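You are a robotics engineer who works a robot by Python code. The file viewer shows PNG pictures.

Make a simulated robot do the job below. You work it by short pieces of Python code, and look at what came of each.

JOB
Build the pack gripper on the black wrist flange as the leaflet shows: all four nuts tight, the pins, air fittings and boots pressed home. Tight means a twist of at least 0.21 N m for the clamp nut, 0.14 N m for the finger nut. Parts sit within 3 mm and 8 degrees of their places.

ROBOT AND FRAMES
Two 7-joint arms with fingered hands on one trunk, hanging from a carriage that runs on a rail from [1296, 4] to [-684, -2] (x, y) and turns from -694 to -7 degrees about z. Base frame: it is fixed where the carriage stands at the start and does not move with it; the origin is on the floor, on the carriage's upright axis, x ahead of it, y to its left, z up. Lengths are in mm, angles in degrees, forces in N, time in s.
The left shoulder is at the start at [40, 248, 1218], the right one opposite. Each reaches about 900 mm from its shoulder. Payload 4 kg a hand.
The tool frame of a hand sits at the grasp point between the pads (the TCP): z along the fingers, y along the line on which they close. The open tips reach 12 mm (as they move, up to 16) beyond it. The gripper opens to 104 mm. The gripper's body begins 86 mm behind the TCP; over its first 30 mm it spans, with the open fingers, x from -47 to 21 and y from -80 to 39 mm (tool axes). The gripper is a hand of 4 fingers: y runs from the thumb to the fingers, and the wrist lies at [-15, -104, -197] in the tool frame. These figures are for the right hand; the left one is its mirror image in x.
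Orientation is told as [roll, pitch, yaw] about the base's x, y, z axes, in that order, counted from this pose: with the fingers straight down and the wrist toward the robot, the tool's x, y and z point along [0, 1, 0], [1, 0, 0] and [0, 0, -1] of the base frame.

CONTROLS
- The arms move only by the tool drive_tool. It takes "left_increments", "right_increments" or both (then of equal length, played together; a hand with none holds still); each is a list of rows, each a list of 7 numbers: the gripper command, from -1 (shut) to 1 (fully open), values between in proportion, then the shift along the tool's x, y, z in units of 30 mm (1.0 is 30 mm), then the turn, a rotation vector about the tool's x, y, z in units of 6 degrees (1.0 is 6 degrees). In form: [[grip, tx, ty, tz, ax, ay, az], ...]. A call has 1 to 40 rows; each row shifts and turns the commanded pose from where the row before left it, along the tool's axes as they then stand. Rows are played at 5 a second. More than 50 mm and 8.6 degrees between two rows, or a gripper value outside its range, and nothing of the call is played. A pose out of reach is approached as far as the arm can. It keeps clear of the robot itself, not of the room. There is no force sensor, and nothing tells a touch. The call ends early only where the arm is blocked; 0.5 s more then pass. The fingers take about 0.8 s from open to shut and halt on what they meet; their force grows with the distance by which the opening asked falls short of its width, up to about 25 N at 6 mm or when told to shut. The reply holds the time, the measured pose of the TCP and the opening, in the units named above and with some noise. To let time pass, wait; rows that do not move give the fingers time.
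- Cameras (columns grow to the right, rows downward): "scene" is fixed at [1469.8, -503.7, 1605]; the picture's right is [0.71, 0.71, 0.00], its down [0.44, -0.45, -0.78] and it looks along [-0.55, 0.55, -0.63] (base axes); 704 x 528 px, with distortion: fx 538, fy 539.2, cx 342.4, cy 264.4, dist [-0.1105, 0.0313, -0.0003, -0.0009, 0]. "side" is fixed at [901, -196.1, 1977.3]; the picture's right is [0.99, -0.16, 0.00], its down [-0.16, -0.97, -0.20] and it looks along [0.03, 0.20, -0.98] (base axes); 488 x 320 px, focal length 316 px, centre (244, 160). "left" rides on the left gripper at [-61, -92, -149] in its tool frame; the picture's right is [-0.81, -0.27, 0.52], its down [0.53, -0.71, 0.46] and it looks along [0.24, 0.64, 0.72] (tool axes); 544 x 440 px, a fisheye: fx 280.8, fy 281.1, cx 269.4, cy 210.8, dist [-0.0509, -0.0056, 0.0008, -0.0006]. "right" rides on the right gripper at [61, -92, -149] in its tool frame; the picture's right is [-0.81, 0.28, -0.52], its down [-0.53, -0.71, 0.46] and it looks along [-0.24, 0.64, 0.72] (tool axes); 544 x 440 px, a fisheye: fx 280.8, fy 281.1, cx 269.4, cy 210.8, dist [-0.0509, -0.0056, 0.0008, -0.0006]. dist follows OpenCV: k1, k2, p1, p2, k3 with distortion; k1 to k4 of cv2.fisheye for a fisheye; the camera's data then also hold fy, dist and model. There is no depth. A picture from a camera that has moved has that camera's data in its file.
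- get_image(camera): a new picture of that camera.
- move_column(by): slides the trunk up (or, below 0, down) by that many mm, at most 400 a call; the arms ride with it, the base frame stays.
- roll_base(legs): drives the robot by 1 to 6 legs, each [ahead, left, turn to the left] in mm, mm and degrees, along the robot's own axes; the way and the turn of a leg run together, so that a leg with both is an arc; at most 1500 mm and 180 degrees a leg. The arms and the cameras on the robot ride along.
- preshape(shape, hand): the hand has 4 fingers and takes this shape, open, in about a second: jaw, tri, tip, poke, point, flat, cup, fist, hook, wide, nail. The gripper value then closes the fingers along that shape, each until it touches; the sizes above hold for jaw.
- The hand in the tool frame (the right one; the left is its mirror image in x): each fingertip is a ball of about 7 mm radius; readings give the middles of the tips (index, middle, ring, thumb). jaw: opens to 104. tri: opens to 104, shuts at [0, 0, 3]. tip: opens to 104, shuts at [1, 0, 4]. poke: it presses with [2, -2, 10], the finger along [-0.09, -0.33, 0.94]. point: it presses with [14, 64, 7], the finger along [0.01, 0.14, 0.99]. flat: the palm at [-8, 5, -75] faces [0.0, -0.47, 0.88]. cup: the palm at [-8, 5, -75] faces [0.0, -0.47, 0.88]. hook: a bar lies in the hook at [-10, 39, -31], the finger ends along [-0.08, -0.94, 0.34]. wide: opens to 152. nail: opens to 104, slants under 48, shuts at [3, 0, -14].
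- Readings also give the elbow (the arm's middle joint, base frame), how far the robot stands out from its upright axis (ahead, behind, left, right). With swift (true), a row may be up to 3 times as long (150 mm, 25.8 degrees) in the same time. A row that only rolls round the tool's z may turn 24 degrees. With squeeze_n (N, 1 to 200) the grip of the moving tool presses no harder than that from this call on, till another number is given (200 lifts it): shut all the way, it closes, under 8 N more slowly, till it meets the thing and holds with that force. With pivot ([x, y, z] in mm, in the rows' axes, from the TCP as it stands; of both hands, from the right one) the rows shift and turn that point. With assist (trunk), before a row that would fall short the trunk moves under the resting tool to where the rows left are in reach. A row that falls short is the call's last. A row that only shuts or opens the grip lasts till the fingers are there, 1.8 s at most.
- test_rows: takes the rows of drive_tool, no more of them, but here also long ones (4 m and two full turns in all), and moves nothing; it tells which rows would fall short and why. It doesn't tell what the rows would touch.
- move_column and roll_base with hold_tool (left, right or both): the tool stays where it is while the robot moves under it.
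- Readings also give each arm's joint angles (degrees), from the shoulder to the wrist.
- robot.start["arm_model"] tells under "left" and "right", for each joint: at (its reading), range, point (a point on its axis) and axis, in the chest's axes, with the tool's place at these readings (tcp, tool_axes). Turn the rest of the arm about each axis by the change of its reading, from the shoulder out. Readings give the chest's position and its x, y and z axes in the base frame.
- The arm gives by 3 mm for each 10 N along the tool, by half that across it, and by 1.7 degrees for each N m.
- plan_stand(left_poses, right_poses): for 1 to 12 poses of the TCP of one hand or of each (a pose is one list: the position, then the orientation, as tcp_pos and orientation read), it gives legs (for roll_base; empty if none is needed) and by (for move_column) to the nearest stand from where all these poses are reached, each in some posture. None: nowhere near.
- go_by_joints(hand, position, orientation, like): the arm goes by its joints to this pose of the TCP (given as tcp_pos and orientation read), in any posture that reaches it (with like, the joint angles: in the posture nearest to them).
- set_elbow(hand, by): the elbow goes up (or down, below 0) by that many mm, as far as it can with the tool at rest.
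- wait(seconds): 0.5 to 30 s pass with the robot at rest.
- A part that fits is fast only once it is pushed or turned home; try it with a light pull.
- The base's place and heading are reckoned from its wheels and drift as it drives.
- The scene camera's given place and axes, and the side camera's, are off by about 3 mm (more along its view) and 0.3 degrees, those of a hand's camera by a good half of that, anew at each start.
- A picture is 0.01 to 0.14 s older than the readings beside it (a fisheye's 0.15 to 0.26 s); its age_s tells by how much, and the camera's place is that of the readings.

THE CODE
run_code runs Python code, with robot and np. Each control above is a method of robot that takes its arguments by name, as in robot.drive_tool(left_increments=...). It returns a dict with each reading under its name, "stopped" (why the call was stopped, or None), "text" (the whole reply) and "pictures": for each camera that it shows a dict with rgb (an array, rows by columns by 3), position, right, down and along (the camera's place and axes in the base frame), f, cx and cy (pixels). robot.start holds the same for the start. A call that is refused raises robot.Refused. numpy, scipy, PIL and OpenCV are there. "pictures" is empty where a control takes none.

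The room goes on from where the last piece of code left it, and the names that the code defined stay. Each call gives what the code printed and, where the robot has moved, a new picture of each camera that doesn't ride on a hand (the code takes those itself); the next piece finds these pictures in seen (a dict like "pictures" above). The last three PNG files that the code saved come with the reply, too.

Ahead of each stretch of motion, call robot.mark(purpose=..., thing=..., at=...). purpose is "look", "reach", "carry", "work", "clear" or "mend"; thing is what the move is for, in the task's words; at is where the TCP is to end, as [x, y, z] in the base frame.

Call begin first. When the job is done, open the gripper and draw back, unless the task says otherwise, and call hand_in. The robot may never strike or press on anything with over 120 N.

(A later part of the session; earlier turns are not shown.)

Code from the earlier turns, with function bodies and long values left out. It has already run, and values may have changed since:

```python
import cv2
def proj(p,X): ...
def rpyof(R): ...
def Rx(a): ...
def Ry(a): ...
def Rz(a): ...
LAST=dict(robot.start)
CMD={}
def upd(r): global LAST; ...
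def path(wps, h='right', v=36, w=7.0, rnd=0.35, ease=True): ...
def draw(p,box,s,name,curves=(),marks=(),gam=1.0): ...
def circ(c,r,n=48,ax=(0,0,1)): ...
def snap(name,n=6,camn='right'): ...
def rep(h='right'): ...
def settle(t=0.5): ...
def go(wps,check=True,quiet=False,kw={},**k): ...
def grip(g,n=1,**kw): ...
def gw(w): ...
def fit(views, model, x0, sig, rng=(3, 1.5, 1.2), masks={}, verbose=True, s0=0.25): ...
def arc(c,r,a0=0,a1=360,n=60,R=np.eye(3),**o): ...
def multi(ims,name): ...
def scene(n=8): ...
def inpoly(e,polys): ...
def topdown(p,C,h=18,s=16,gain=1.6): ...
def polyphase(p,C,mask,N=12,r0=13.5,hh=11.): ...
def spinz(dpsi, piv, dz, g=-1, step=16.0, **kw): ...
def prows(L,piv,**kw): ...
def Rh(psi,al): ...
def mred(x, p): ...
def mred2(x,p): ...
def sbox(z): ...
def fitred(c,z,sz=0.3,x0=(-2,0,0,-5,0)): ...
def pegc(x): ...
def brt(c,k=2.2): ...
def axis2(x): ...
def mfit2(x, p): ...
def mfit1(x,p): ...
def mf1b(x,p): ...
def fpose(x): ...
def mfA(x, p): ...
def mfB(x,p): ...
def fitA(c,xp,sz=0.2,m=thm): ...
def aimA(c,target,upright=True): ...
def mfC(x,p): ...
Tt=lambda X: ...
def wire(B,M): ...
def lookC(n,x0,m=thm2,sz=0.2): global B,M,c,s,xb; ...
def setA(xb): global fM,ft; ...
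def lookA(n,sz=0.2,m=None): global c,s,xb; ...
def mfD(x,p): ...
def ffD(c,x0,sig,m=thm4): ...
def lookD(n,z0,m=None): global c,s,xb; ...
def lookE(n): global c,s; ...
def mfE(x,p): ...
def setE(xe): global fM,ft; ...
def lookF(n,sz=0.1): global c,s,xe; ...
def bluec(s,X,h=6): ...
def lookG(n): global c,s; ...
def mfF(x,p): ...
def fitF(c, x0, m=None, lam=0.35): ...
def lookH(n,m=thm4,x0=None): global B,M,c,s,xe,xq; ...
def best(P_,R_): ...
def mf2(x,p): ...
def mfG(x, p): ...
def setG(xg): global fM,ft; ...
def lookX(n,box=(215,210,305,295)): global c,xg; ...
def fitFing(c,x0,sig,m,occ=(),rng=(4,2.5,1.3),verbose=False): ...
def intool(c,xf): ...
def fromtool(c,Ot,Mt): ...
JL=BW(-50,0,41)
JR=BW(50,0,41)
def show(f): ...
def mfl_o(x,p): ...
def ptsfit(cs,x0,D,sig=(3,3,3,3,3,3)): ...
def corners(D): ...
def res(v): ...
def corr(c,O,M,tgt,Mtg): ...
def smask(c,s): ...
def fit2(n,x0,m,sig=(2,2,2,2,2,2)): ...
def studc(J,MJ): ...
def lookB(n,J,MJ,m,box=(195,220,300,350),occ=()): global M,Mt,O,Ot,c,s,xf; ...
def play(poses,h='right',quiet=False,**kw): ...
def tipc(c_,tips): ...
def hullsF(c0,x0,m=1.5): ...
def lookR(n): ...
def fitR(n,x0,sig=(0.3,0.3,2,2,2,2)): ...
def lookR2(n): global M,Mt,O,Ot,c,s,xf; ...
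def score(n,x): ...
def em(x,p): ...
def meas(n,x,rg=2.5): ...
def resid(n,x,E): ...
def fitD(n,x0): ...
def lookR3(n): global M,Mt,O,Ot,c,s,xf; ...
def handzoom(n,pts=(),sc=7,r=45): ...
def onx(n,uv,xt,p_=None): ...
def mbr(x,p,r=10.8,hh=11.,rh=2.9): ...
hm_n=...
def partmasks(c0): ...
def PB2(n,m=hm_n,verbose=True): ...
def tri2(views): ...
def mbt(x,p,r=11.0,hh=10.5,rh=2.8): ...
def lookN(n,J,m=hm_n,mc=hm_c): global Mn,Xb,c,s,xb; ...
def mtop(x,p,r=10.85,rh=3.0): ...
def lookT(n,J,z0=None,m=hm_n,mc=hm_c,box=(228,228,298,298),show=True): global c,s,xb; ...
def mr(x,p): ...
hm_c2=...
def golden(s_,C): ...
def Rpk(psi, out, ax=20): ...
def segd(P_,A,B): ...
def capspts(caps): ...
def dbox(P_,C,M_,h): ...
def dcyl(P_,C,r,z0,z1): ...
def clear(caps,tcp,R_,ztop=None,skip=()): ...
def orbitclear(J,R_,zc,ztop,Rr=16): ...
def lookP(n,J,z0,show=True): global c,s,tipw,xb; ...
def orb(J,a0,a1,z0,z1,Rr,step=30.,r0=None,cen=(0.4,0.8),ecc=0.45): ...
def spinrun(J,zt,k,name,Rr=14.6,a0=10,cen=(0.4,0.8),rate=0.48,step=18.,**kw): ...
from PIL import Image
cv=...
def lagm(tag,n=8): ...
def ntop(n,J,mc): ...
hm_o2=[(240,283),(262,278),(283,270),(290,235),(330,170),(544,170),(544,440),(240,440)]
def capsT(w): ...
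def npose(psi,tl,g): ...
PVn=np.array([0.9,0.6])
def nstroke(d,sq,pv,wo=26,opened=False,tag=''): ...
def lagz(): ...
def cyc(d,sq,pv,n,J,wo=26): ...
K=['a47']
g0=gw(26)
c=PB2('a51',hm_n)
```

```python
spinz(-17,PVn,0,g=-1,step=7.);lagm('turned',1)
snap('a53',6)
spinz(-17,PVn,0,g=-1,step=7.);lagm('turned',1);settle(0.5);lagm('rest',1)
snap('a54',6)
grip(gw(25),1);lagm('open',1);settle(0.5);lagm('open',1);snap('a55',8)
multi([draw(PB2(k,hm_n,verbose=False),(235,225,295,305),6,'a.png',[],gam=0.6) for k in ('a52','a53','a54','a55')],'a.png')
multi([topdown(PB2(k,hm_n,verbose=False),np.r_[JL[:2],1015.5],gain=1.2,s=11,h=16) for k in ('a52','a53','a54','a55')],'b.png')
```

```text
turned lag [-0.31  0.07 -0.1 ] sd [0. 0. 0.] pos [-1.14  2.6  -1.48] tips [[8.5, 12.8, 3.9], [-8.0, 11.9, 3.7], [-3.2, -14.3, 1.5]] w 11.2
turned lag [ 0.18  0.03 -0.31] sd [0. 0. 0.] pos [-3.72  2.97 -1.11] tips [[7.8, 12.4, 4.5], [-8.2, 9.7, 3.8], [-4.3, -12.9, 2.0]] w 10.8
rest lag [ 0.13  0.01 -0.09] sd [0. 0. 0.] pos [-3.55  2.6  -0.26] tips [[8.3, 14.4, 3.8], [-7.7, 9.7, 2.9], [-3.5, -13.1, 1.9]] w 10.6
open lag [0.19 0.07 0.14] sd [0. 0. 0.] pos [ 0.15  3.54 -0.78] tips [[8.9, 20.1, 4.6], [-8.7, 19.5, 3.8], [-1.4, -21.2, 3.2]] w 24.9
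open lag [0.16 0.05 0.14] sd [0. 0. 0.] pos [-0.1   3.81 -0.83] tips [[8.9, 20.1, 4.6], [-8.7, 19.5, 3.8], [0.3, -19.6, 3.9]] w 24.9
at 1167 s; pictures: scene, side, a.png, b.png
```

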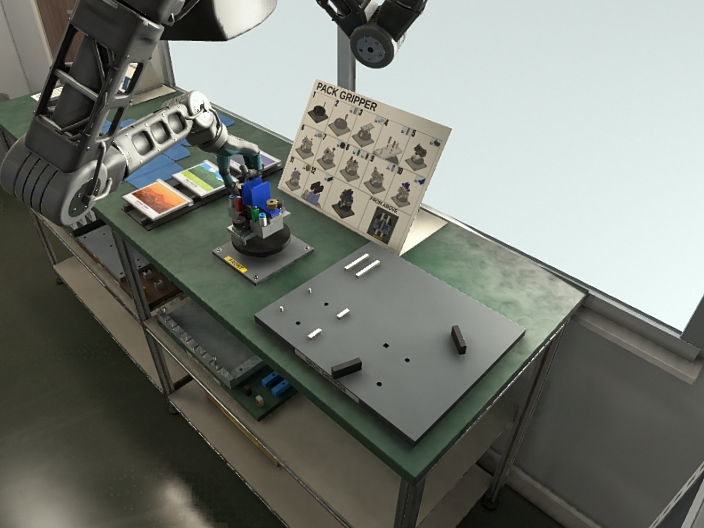

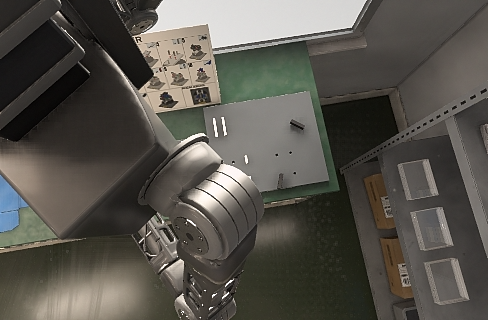

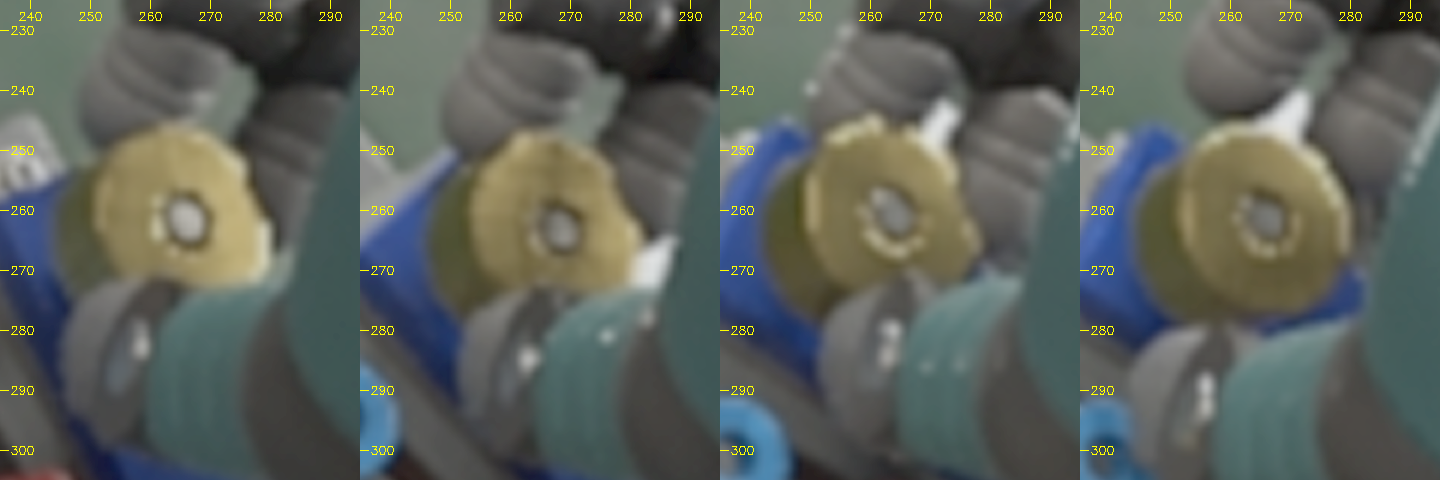

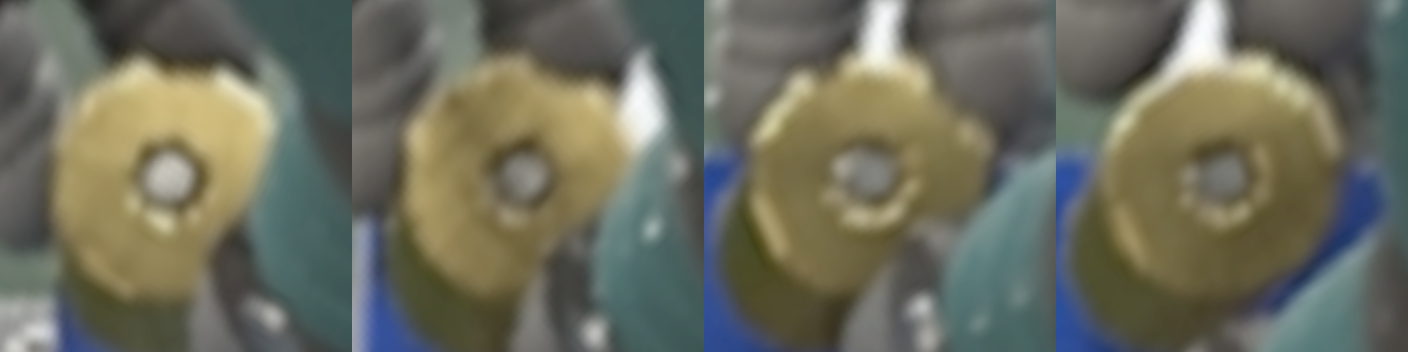

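```python
g0=gw(25)
prows([(g0,0,8),(g0,0,17),(g0,0,8),(-1,0,0),(-1,0,0)],PVn,squeeze_n=200);lagm('gripped',1)
spinz(-16,PVn,0,g=-1,step=7.);lagm('turned',1)
spinz(-17,PVn,0,g=-1,step=7.);lagm('turned',1)
snap('a56',4)
grip(gw(25),1);lagm('open',1);settle(0.5);lagm('open',1);snap('a57',12)
multi([draw(PB2(k,hm_n,verbose=False),(235,225,295,305),7,'a.png',[],gam=0.6) for k in ('a55','a56','a57')],'a.png')
multi([topdown(PB2(k,hm_n,verbose=False),np.r_[JL[:2],1015.5],gain=1.2,s=20,h=15) for k in ('a55','a57')],'b.png')
ntop('a55',JL,hm_o2);ntop('a57',JL,hm_o2);ntop('a40',JL,hm_o2)
```

```text
gripped lag [-0.05  0.25  0.12] sd [0. 0. 0.] pos [-2.94  1.42 -0.96] tips [[10.2, 15.0, 4.1], [-9.3, 12.3, 2.8], [0.0, -13.2, 3.5]] w 13.1
turned lag [ 0.24  0.01 -0.19] sd [0. 0. 0.] pos [-1.    1.53 -0.08] tips [[11.0, 11.8, 4.1], [-11.4, 11.7, 2.7], [-4.0, -13.0, 2.0]] w 10.5
turned lag [ 0.31 -0.45  0.31] sd [0. 0. 0.] pos [-7.36  1.74  1.38] tips [[4.9, 14.3, 4.4], [-10.6, 1.8, -1.6], [-0.4, -11.2, 1.8]] w 9.8
open lag [ 0.21 -0.    0.03] sd [0. 0. 0.] pos [-1.78  3.63  0.32] tips [[7.7, 19.3, 4.4], [-8.5, 21.1, 4.4], [0.3, -21.0, 3.2]] w 25.1
open lag [ 0.22 -0.01  0.01] sd [0. 0. 0.] pos [-1.98  3.53  0.34] tips [[7.7, 19.3, 4.4], [-8.8, 18.5, 3.6], [-0.3, -19.8, 3.1]] w 24.6
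a55 psi 91.8 top [  -0.05    0.02 1015.58] in tool [ 0.34 -1.   -2.36] phase (np.float64(9.7), np.float64(0.079))
a57 psi 91.9 top [  -0.01    0.01 1015.78] in tool [ 0.23 -1.87 -2.32] phase (np.float64(24.0), np.float64(0.042))
a40 psi 91.1 top [   0.      0.01 1014.9 ] in tool [ 1.06 -0.77 -0.28] phase (np.float64(12.5), np.float64(0.026))
at 1173 s; pictures: scene, side, a.png, b.png
```

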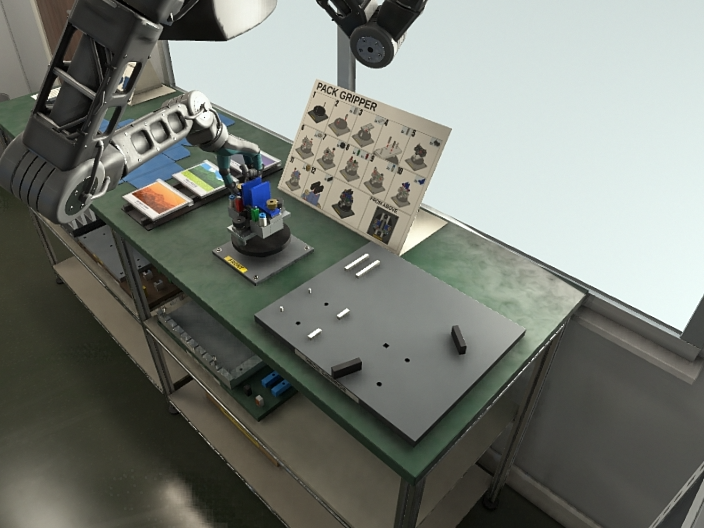

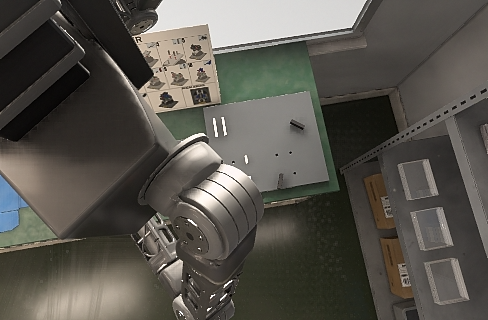

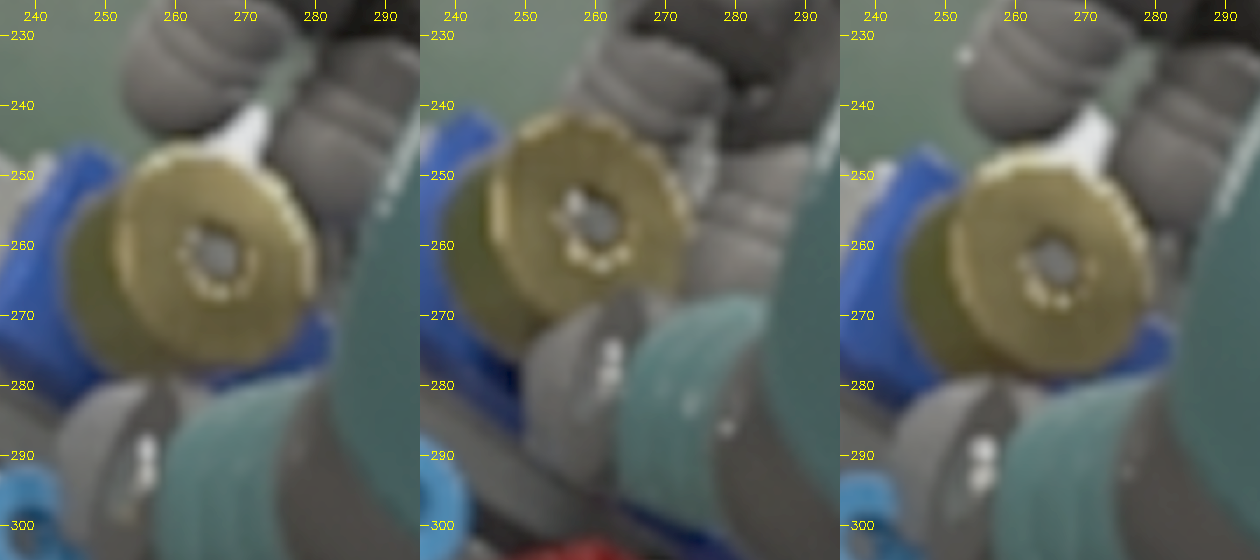

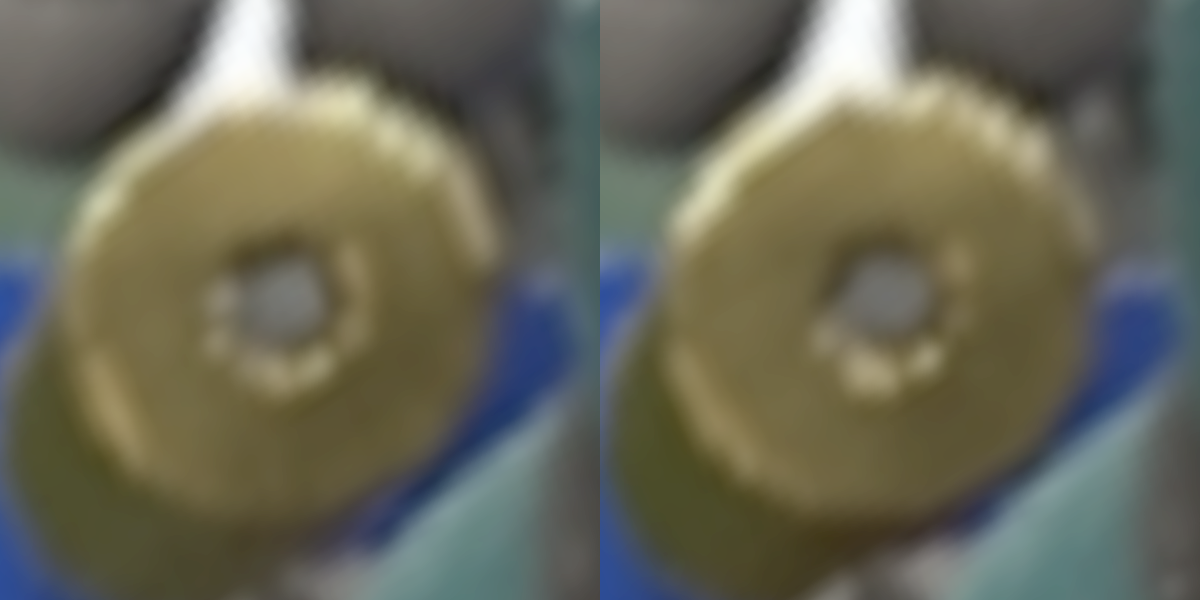

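```python
g0=gw(25)
p,R,g=CMD['right']
pv=np.array([PVn[0],PVn[1],0.]);Nq=p+R@pv
def qpose(dpsi,sx,g):
    R_=R@Rz(-dpsi);return (Nq-R_@(pv-[sx,0,0]),R_,g)
play([qpose(5,0.4,g0),qpose(13,1.1,g0),qpose(20,1.8,g0),qpose(20,1.8,-1),qpose(20,1.8,-1)],quiet=True,squeeze_n=22);lagm('gripped',1)
PV2=PVn-[1.8,0]
snap('a58',6)
spinz(-20,PV2,0,g=-1,step=6.);lagm('turned',1);settle(0.5);lagm('rest',1)
snap('a59',6)
grip(gw(25),1);lagm('open',1);settle(0.5);lagm('open',1);snap('a60',12)
multi([draw(PB2(k,hm_n,verbose=False),(235,225,295,305),7,'a.png',[],gam=0.6) for k in ('a58','a59','a60')],'a.png')
multi([topdown(PB2(k,hm_n,verbose=False),np.r_[JL[:2],1015.5],gain=1.2,s=15,h=15) for k in ('a55','a57','a60')],'b.png')
ntop('a60',JL,hm_o2);
```

```text
gripped lag [0.12 0.09 0.14] sd [0. 0. 0.] pos [-2.52  2.83  0.53] tips [[9.9, 11.8, 3.6], [-9.2, 13.1, 3.8], [-1.4, -14.5, 1.6]] w 13.8
turned lag [ 0.15  0.36 -0.22] sd [0. 0. 0.] pos [1.35 3.27 0.16] tips [[8.6, 10.7, 4.3], [-9.9, 13.4, 3.6], [2.0, -14.1, 1.8]] w 11.0
rest lag [ 0.13  0.3  -0.24] sd [0. 0. 0.] pos [0.95 3.44 0.19] tips [[8.6, 10.7, 4.3], [-7.7, 14.0, 4.0], [3.1, -14.4, 1.9]] w 11.0
open lag [ 0.32  0.11 -0.08] sd [0. 0. 0.] pos [-1.97  3.1  -1.77] tips [[8.0, 19.9, 4.7], [-8.1, 19.6, 3.5], [0.8, -20.5, 2.4]] w 25.6
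open lag [ 0.32  0.12 -0.09] sd [0. 0. 0.] pos [-1.83  3.12 -1.77] tips [[8.2, 19.9, 3.6], [-8.1, 19.2, 4.3], [0.8, -20.5, 2.4]] w 25.3
a60 psi 92.0 top [  -0.05    0.03 1015.67] in tool [-0.88 -1.02 -2.41] phase (np.float64(5.9), np.float64(0.073))
at 1179 s; pictures: scene, side, a.png, b.png
```

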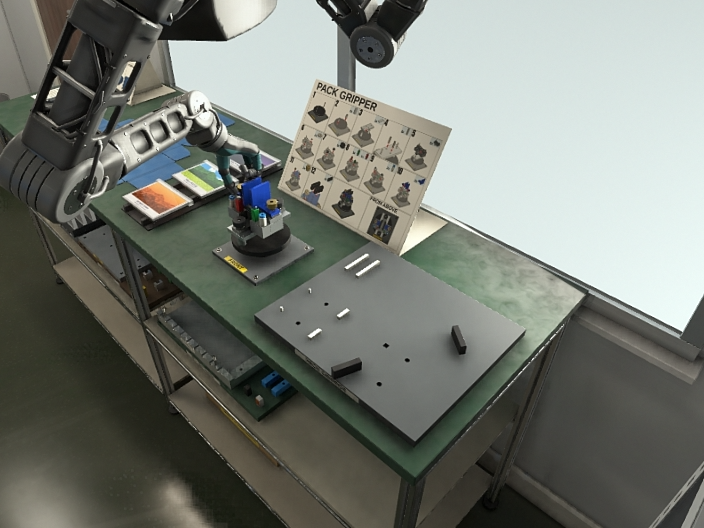

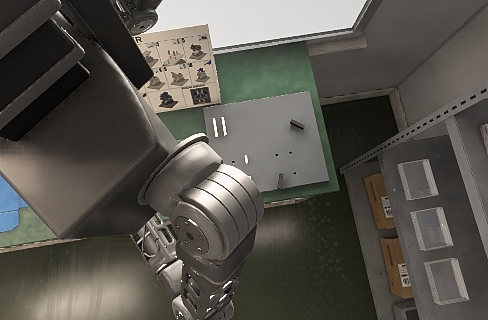

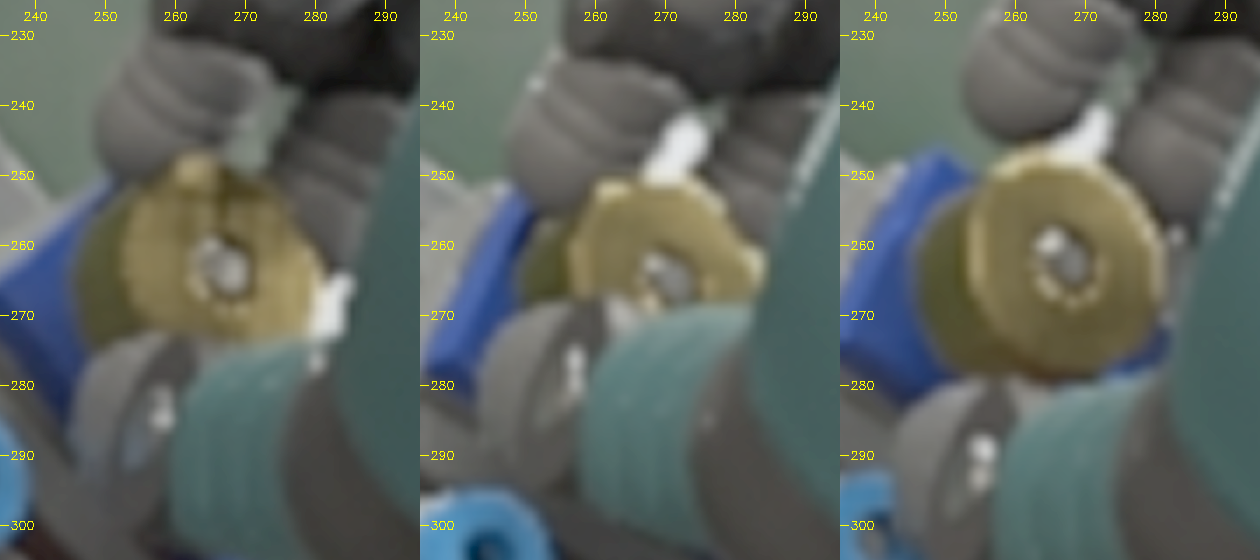

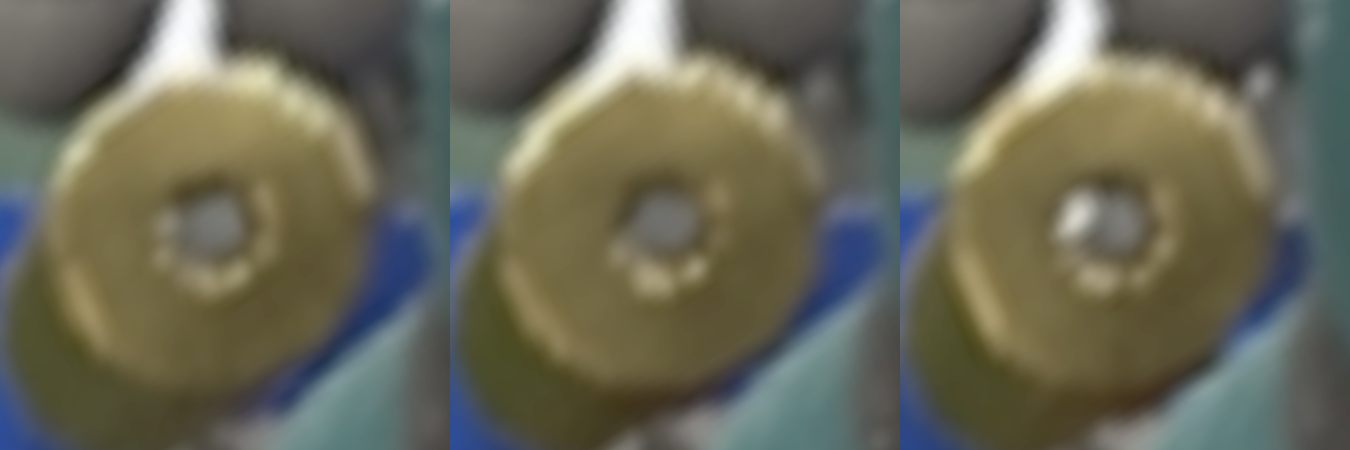

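```python
def lowedge(k,J,mask,z0=1004.,show=False):
    cc=PB2(k,hm_n,verbose=False);v=cc['position']-J;az=np.degrees(np.arctan2(v[1],v[0]))
    z=z0
    for it in range(3):
        A=arc(np.r_[J[:2],z],10.6,az-45,az+40,40);U=proj(cc,A[0]);U2=proj(cc,A[0]+[0,0,-1.0]);dn=U2-U
        # colour edge: yellow-ish to blue
        ts=np.linspace(-3,3,61);im=cc['rgb'].astype(np.float32);f=im[...,2]-im[...,0]
        pts=U[:,None,:]+ts[None,:,None]*dn[:,None,:]
        pr=cv2.remap(f,pts[...,0].astype(np.float32),pts[...,1].astype(np.float32),cv2.INTER_LINEAR)
        ok=~inpoly(U,[mask]);pm=pr[ok].mean(0);lo,hi=pm[:10].mean(),pm[-10:].mean();t=np.interp((lo+hi)/2,np.maximum.accumulate(pm),ts);z-=t
    return z,lo,hi,ok.sum(),rpyof(cc['R'])[2]%360
cum={'a18':None,'a19':None,'a20':None,'a36':0,'a37':0,'a40':31,'a41':31,'a44':155,'a45':217,'a46':279,'a47':341,'a48':403,'a49':465,'a50':527,'a51':527,'a55':561,'a57':594,'a60':614}
for k in cum:
    print(k,cum[k],np.round(lowedge(k,JL,hm_o2 if cum[k] is not None else hm_c2,1005. if cum[k] is not None else 1008.),2))
```

```text
a18 None [1008.25   -2.91   50.13   29.    122.01]
a19 None [1008.18   -8.89   60.34   27.     90.07]
a20 None [1008.     -7.89   71.2    27.     90.08]
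a36 0 [1005.34   -5.46   47.89   37.    121.71]
a37 0 [1005.33   -5.16   45.84   39.    121.77]
a40 31 [1004.79  -14.38   60.6    38.     91.13]
a41 31 [1004.89   -6.57   44.91   40.    127.87]
a44 155 [1004.4   -11.58   68.87   36.     65.98]
a45 217 [1004.03  -12.9    69.88   37.     66.06]
a46 279 [1003.49  -13.02   74.31   38.     65.96]
a47 341 [1003.82  -13.48   75.89   35.     66.06]
a48 403 [1003.66  -13.52   70.     39.     66.02]
a49 465 [1003.71  -14.83   72.31   35.     65.86]
a50 527 [1003.57  -15.08   76.03   35.     66.04]
a51 527 [1004.15  -14.91   34.89   40.    125.99]
a55 561 [1003.73  -13.52   54.08   39.     91.82]
a57 594 [1003.92  -14.07   60.7    37.     91.91]
a60 614 [1003.97  -15.65   49.54   37.     92.04]
at 1179 s; pictures: none, as the robot has not moved
```

```python
def polar(k,J,z,r0=7.5,r1=13.,sa=3.6,sr=14):
    cc=PB2(k,hm_n,verbose=False);th=np.radians(np.arange(0,360,1/sa));rr=np.arange(r1,r0,-1/sr)
    X=np.stack([J[0]+rr[:,None]*np.cos(th),J[1]+rr[:,None]*np.sin(th),np.full((len(rr),len(th)),z)],-1)
    u=proj(cc,X.reshape(-1,3)).astype(np.float32).reshape(len(rr),len(th),2)
    im=cv2.remap(cc['rgb'],np.ascontiguousarray(u[...,0]),np.ascontiguousarray(u[...,1]),cv2.INTER_CUBIC)
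    im=(255*np.clip(im/255.*1.25,0,1)**0.8).astype(np.uint8);im=np.ascontiguousarray(im)
    for a in range(0,360,30): cv2.line(im,(int(a*sa),0),(int(a*sa),8),(255,0,0),1)
    cv2.putText(im,k,(2,20),0,0.5,(255,255,0),1);return im
Image.fromarray(np.vstack([polar(k,JL,1015.0 if k>'a45' else 1015.5) for k in ['a44','a45','a46','a47','a48','a49','a50','a40','a55','a57','a60']])).save('a.png')
```

```text
at 1179 s; pictures: a.png
```

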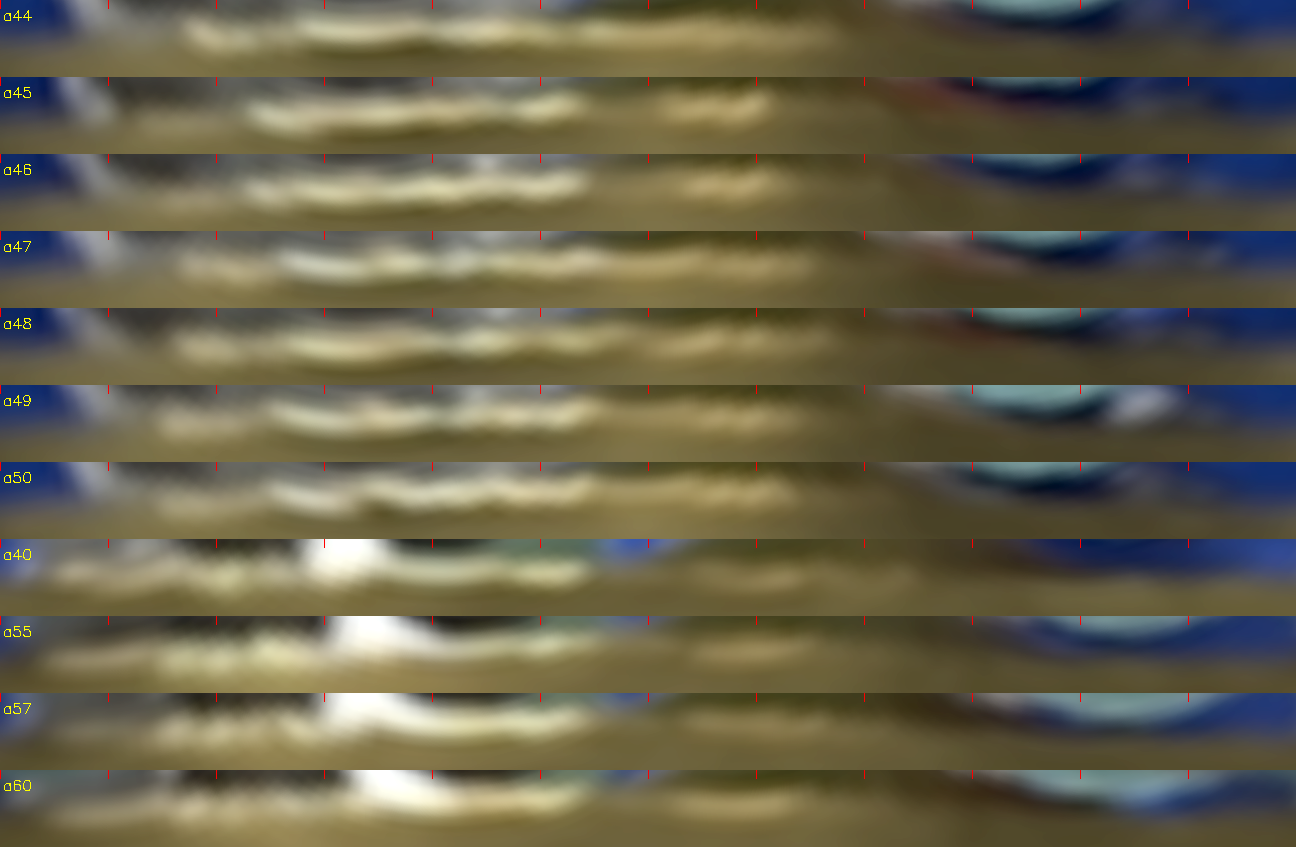

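```python
p,R,g=CMD['right']
c=PB2('a60',hm_n,verbose=False);print('true-cmd',c['tcp']-p)
RN=Ry(5)@Rh(121,0)
tR=np.r_[JR[:2],1017.3-3]-RN@np.array([0.3,-1.0,3]);print(tR)
off=np.array([0.3,2.6,0.8])
hov=tR-off+[0,0,14]
wp=[(p+[0,0,14],R,gw(26)),(p+[2,0,40],R,gw(26)),(p+[16,0,50],Rh(96,0),gw(26)),(hov+[-14,0,34],Ry(3)@Rh(116,0),gw(27)),(hov+[0,0,24],RN,gw(27)),(hov,RN,gw(27))]
ps=path(wp,v=16,w=6)
print(len(ps),[min(v[0] for k,v in clear(capsT(27),q[0]+off,q[1],1019.5).items() if k!='nutL' or i>1) for i,q in enumerate(ps)])
robot.mark(purpose='reach',thing='brass finger nut (right)',at=[float(v) for v in tR])
go(wp,v=16,w=6,quiet=True,kw=dict(squeeze_n=200));settle(0.7);rep()
snap('b0',8);c=PB2('b0',hm_n)
print('axis in tool',c['R'].T@(np.r_[JR[:2],c['tcp'][2]-17.5]-c['tcp']),'want',c['R'].T@(np.r_[JR[:2],c['tcp'][2]-17.5]-(tR+[0,0,14])),c['tcp']-tR)
print(lowedge('b0',JR,hm_o2,1008.))
cvR=[(circ(np.r_[JR[:2],z],r,48),col) for z,r,col in ((1019.3,10.8,(0,255,0)),(1008,10.6,(0,255,255)))]
draw(c,(170,190,330,370),4.2,'a.png',cvR,gam=0.6);
```

```text
true-cmd [ 1.15  3.07 -0.45]
[ 710.87   57.08 1017.31]
12 [11.8, 19.4, 18.2, 14.7, 11.5, 12.3, 11.9, 12.8, 12.1, 11.2, 5.8, 4.3]
t 1182.3 tcp [ 711.71   56.7  1030.91] rpy [  4.19  -2.57 120.61] err [1.14 2.21 0.4 ] [ 0.05 -0.09 -0.3 ] w 26.9 q [-7.4, 39.8, -77.5, 126.9, 7.6, -47.2, -4.4] Lelb [712.2, 364.2, 1288.3] chest z 1539.4
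  tips [[7.9, 19.4, 4.2], [-8.2, 20.2, 4.1], [-25.6, -6.7, -54.5], [1.0, -22.3, 3.1]]
b0 dv [-0.38  0.54 -1.7  -0.02  0.15  0.07] sd [0.13 0.16 0.29] edges 259 0.21 pts {} tcp [ 711.33   57.24 1029.21] rpy [  4.33  -2.63 120.67]
axis in tool [-0.33 -1.57 17.47] want [-0.96 -1.77 19.52] [ 0.46  0.15 11.9 ]
(np.float64(1007.7782251757561), np.float32(2.1074855), np.float32(48.066727), np.int64(23), np.float64(120.67121778259266))
at 1182 s; pictures: scene, side, a.png
```

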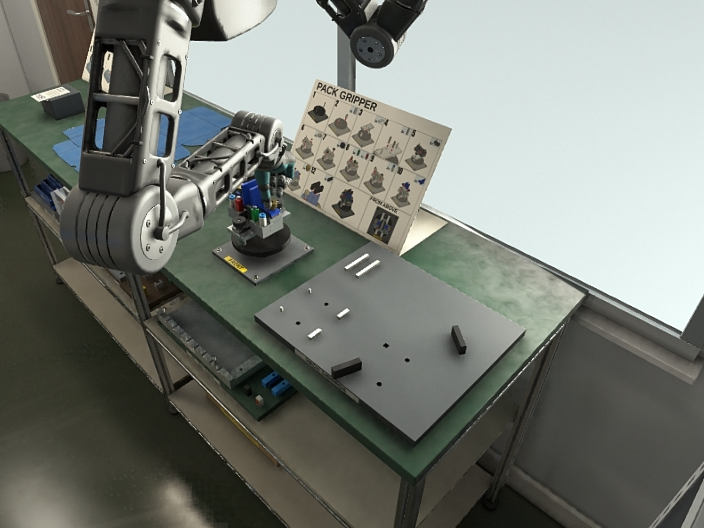

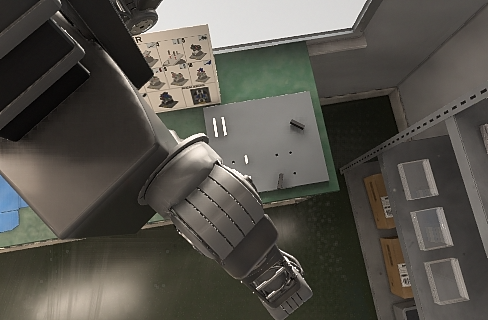

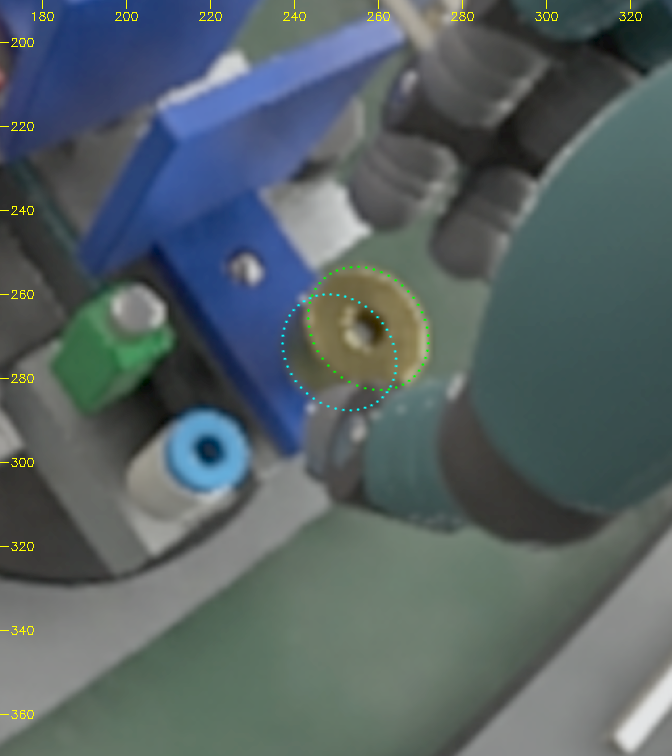

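```python
p,R,g=CMD['right'];d=np.array([-0.4,-0.1,0])
play([(p+d*0.6+[0,0,-4],R,gw(26)),(p+d+[0,0,-9],R,gw(26)),(p+d+[0,0,-12.2],R,gw(26))],quiet=True)
robot.mark(purpose='work',thing='brass finger nut (right)',at=[711,57,1016])
PVr=np.array([0.1,0.5])
snap('b1',4)
prows([(-1,0,0)]+[(-1,0,-70*k) for k in (0.1,0.2,0.2,0.2,0.2,0.1)],PVr,squeeze_n=12);lagm('turned',1)
snap('b2',6);s=scene(20)
grip(gw(26),1);settle(0.5);lagm('open',1);snap('b3',8)
def axt(k,J):
    cc=PB2(k,hm_n,verbose=False);return cc['tcp'].round(2),(cc['R'].T@(np.r_[J[:2],cc['tcp'][2]-3.5]-cc['tcp'])).round(2),sorted((v[0],kk,v[1]) for kk,v in clear(capsT(26),cc['tcp'],cc['R']).items())[:2]
for k in ('b1','b2','b3'): print(k,axt(k,JR))
print(lowedge('b1',JR,hm_o2,1008.),lowedge('b3',JR,hm_o2,1008.))
u=proj(s,JR+[-15,0,40])[0].astype(int)
multi([draw(PB2('b3',hm_n,verbose=False),(170,190,330,370),4.2,'a.png',cvR,gam=0.6),draw(s,(u[0]-27,u[1]-30,u[0]+27,u[1]+24),14,'a.png',[],gam=0.6)],'a.png');
```

```text
turned lag [-0.05  0.04  0.07] sd [0. 0. 0.] pos [ 0.47  2.02 -0.73] tips [[9.2, 14.5, 3.2], [-8.8, 13.5, 2.7], [-1.6, -14.8, 3.1]] w 15.1
open lag [0.02 0.12 0.13] sd [0. 0. 0.] pos [-0.96  3.56 -1.75] tips [[8.9, 19.5, 3.9], [-8.1, 19.6, 3.7], [0.1, -20.7, 2.7]] w 25.6
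b1 (array([ 711.3 ,   57.18, 1019.65]), array([ 0.67, -0.89,  3.52]), [(3.9, 'bladeR', 'idx2'), (8.7, 'fitR', 'th')])
b2 (array([ 711.78,   55.5 , 1020.12]), array([0.83, 0.06, 3.57]), [(7.4, 'bladeR', 'th2'), (7.6, 'capR', 'th')])
b3 (array([ 712.55,   57.84, 1018.64]), array([-0.06, -2.23,  3.64]), [(7.4, 'bladeR', 'th2'), (8.7, 'studR', 'th')])
(np.float64(1007.7096905309666), np.float32(-2.9242938), np.float32(43.010498), np.int64(30), np.float64(120.63942862934816)) (np.float64(1008.6586876863537), np.float32(27.356262), np.float32(62.684803), np.int64(30), np.float64(51.01207924838344))
at 1188 s; pictures: scene, side, a.png
```

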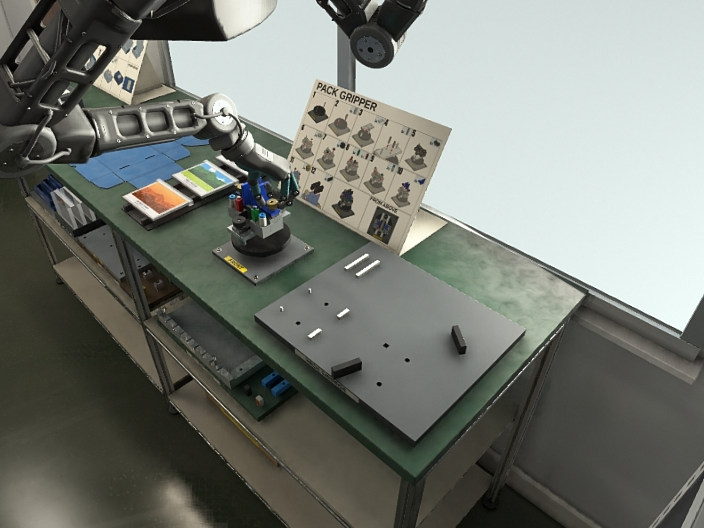

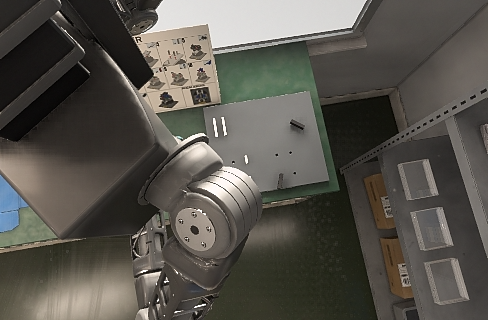

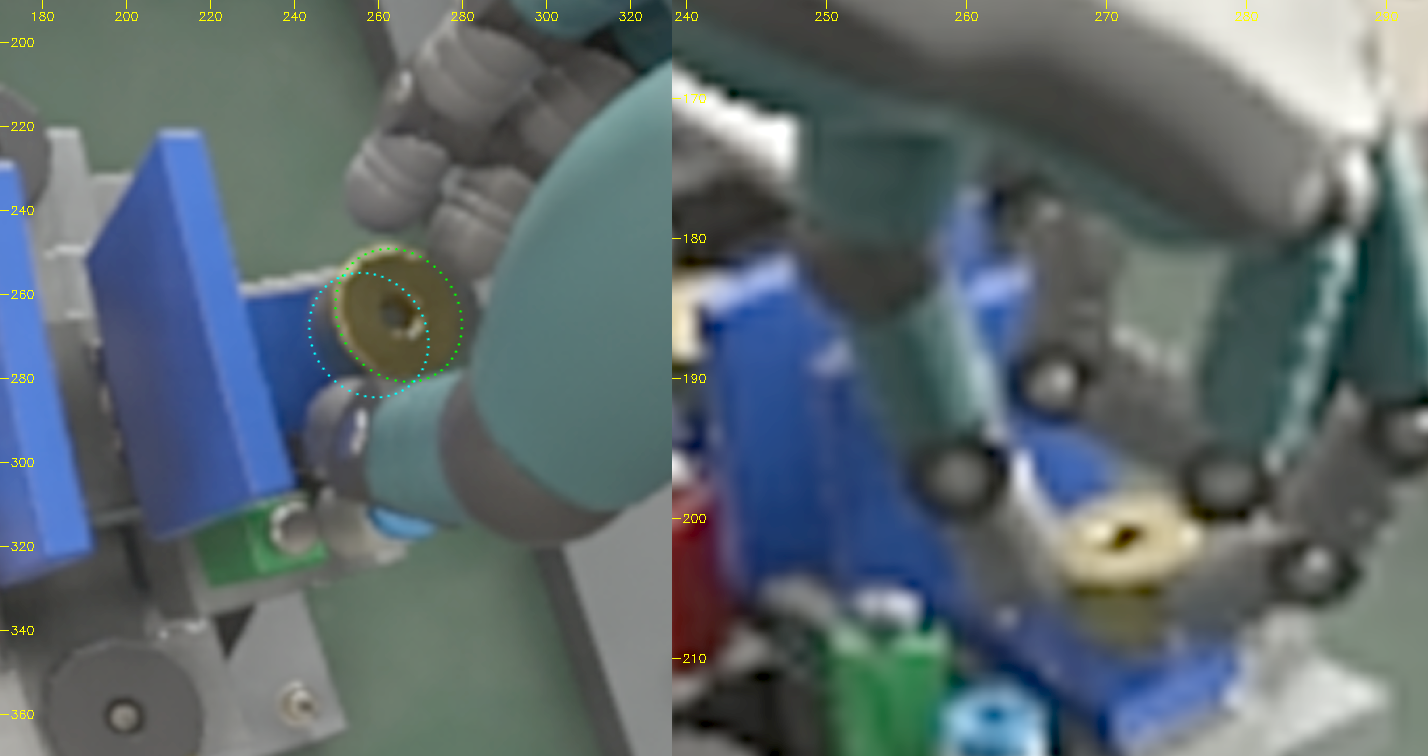

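```python
def strokeL(d,dz,wo=26,opened=False):
    return ([] if opened else [(gw(wo),0,0)])+[(gw(wo),dz*k,d*k) for k in (1/6,1/3,1/3,1/6)]+[(-1,0,0)]+[(-1,0,-d*k) for k in (0.125,0.25,0.25,0.25,0.125)]
def rdz(n):
    r=upd(robot.wait(seconds=0.5)) if False else None
    e=lagz();print(n,'lag',e.round(2),'tips',np.array(LAST['right_fingertips'])[[0,1,3]].tolist(),'w',LAST['right_grip_width'],'t',LAST['clock'],'elb',LAST['right_elbow'])
prows(strokeL(70,-1.6,opened=True)+strokeL(70,-0.3),PVr,squeeze_n=12);rdz('3')
prows(strokeL(70,-0.3)+strokeL(70,-0.3)+strokeL(70,-0.3),PVr);rdz('6')
g0=gw(26);prows([(g0,0,0)]+[(g0,-0.3*k,70*k) for k in (1/6,1/3,1/3,1/6)],PVr);settle(0.5)
snap('b4',8);print(axt('b4',JR),lowedge('b4',JR,hm_o2,1006.5))
draw(PB2('b4',hm_n,verbose=False),(200,220,310,340),6,'a.png',cvR,gam=0.6);
```

```text
3 lag [ 0.11 -0.06  0.3 ] tips [[8.2, 13.2, 3.4], [-9.1, 13.8, 3.1], [-0.8, -14.7, 3.3]] w 14.8 t 1194.9 elb [719.8, -366.3, 1324.0]
6 lag [-0.16  0.02 -0.18] tips [[8.3, 12.9, 4.0], [-9.1, 13.8, 3.1], [-0.6, -16.1, 2.7]] w 14.3 t 1206.8 elb [716.9, -364.5, 1328.4]
(array([ 710.85,   57.6 , 1016.17]), array([ 0.49, -1.49,  3.48]), [(3.7, 'bladeR', 'idx2'), (5.8, 'fitR', 'th')]) (np.float64(1006.8088388721035), np.float32(-3.8789325), np.float32(38.732254), np.int64(30), np.float64(120.68175728006267))
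at 1209 s; pictures: scene, side, a.png
```

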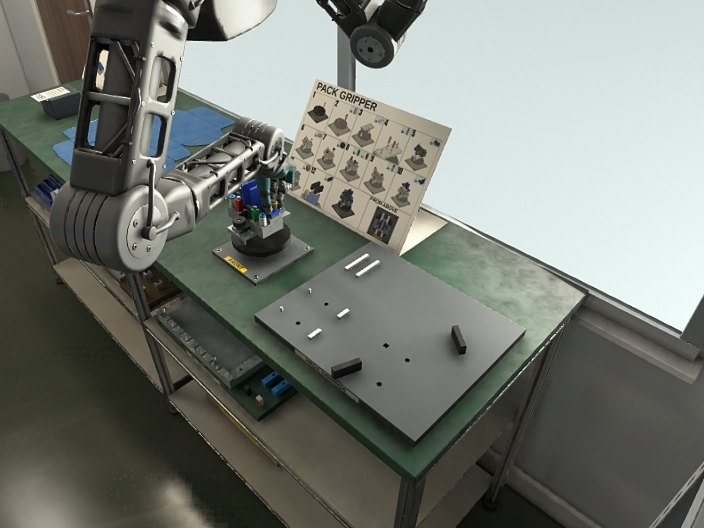

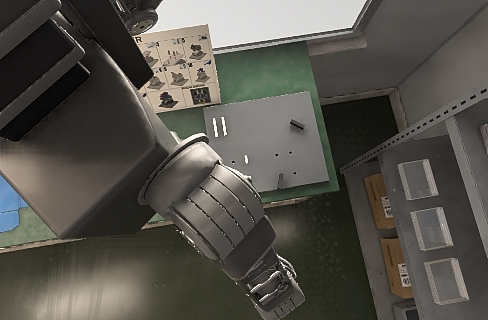

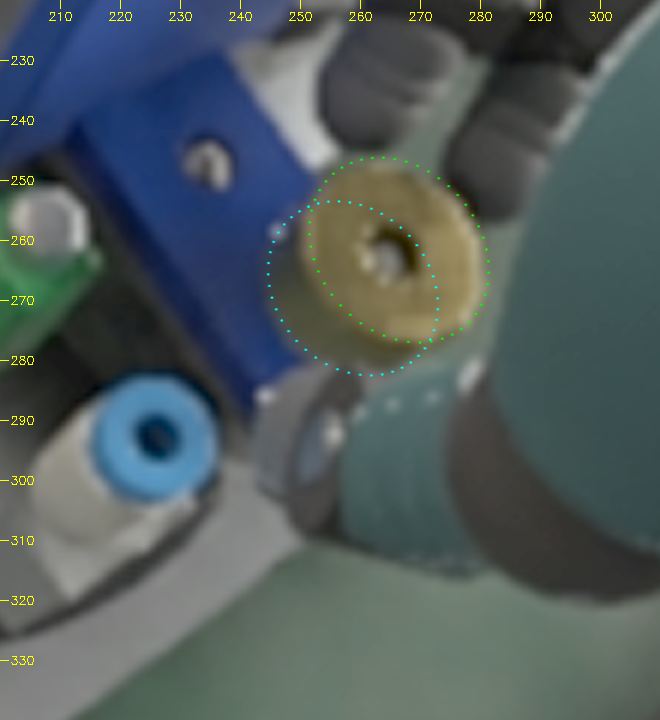

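```python
def fwd(d): return [(-1,0,0)]+[(-1,0,-d*k) for k in (0.125,0.25,0.25,0.25,0.125)]
def bck(d,dz,wo=26): return [(gw(wo),0,0)]+[(gw(wo),dz*k,d*k) for k in (0.19,0.31,0.31,0.19)]
def batch(n,d,dz,name,sq=12,pv=None,J=JR,z0=1005.5):
    for i in range(0,n,3):
        L=[]
        for j in range(min(3,n-i)): L+=fwd(d)+bck(d,dz)
        prows(L,PVr if pv is None else pv,squeeze_n=sq)
    settle(0.5);snap(name,8);print(name,axt(name,J),np.round(lowedge(name,J,hm_o2,z0),2),LAST['clock'],LAST['right_elbow'])
batch(3,75,-0.2,'b5');batch(3,75,-0.2,'b6');batch(3,75,-0.2,'b7')
multi([draw(PB2(k,hm_n,verbose=False),(235,230,295,300),6,'a.png',cvR,gam=0.6) for k in ('b4','b5','b6','b7')],'a.png')
```

```text
b5 (array([ 709.97,   57.25, 1015.11]), array([-0.44, -1.61,  3.42]), [(2.9, 'bladeR', 'idx2'), (4.5, 'fitR', 'th')]) [1006.18   -4.96   37.55   28.    120.62] 1221.3 [955.5, -331.6, 1272.3]
b6 (array([ 709.73,   56.55, 1015.05]), array([-0.99, -1.13,  3.39]), [(2.2, 'bladeR', 'idx2'), (4.1, 'fitR', 'th')]) [1005.61   -6.61   37.64   28.    120.7 ] 1233.2 [952.2, -335.1, 1272.3]
b7 (array([ 709.45,   56.87, 1014.02]), array([-1.07, -1.56,  3.36]), [(2.2, 'bladeR', 'idx2'), (3.3, 'fitR', 'th')]) [1005.22   -4.5    31.85   27.    120.79] 1244.9 [956.8, -329.5, 1267.5]
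at 1245 s; pictures: scene, side, a.png
```

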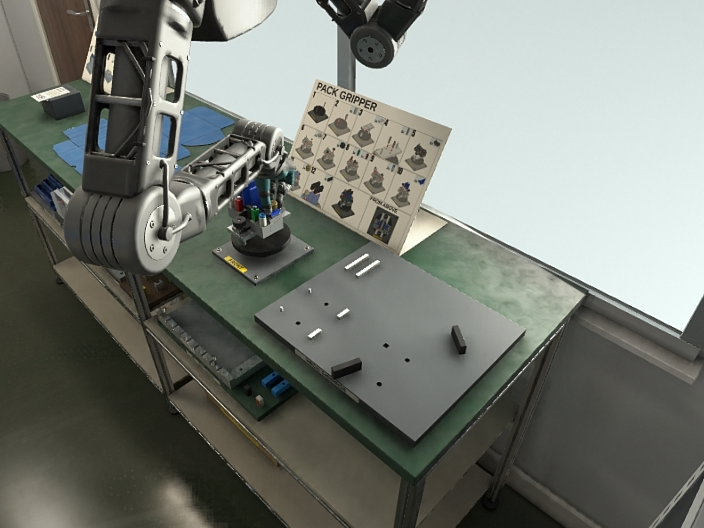

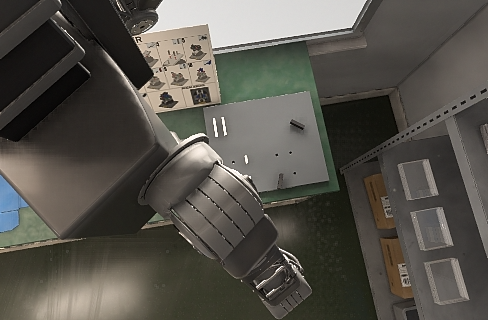

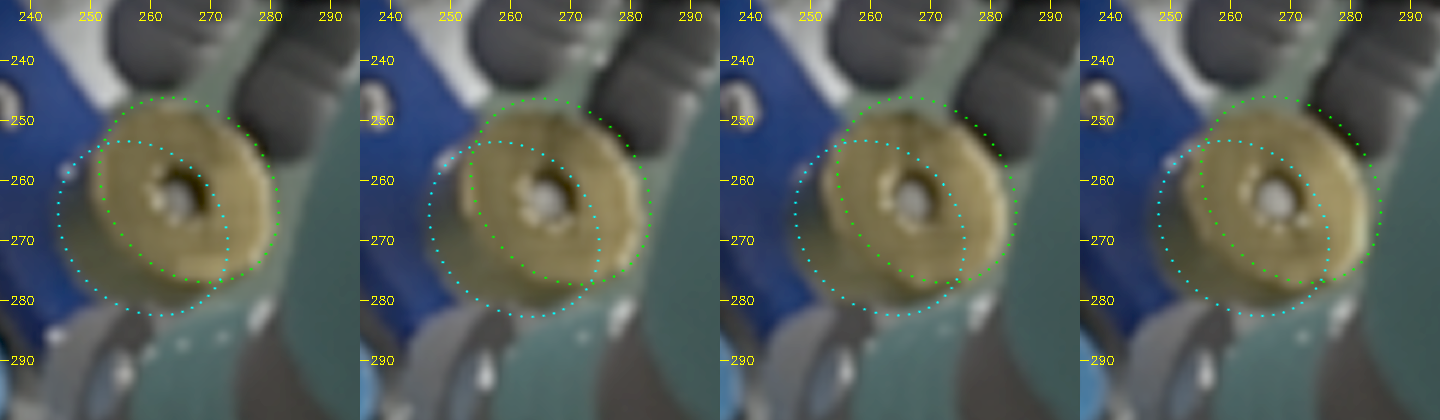

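```python
p,R,g=CMD['right'];play([(p+[1.2,-0.2,0],R,g)],quiet=True)
batch(3,75,-0.15,'b8',z0=1004.7);batch(3,75,-0.1,'b9',z0=1004.2)
multi([draw(PB2(k,hm_n,verbose=False),(235,230,295,300),6,'a.png',[],gam=0.6) for k in ('b7','b8','b9','a51')],'a.png')
```

```text
b8 (array([ 712.01,   55.98, 1013.66]), array([0.66, 0.52, 3.59]), [(3.6, 'bladeR', 'idx2'), (3.6, 'fitR', 'th')]) [1004.68   -7.56   29.89   36.    120.92] 1258.0 [952.1, -332.3, 1270.5]
b9 (array([ 712.08,   56.22, 1013.69]), array([0.84, 0.33, 3.6 ]), [(3.7, 'fitR', 'th'), (3.8, 'bladeR', 'idx2')]) [1003.93  -10.44   33.26   35.    120.92] 1270.1 [958.1, -332.1, 1273.0]
at 1270 s; pictures: scene, side, a.png
```

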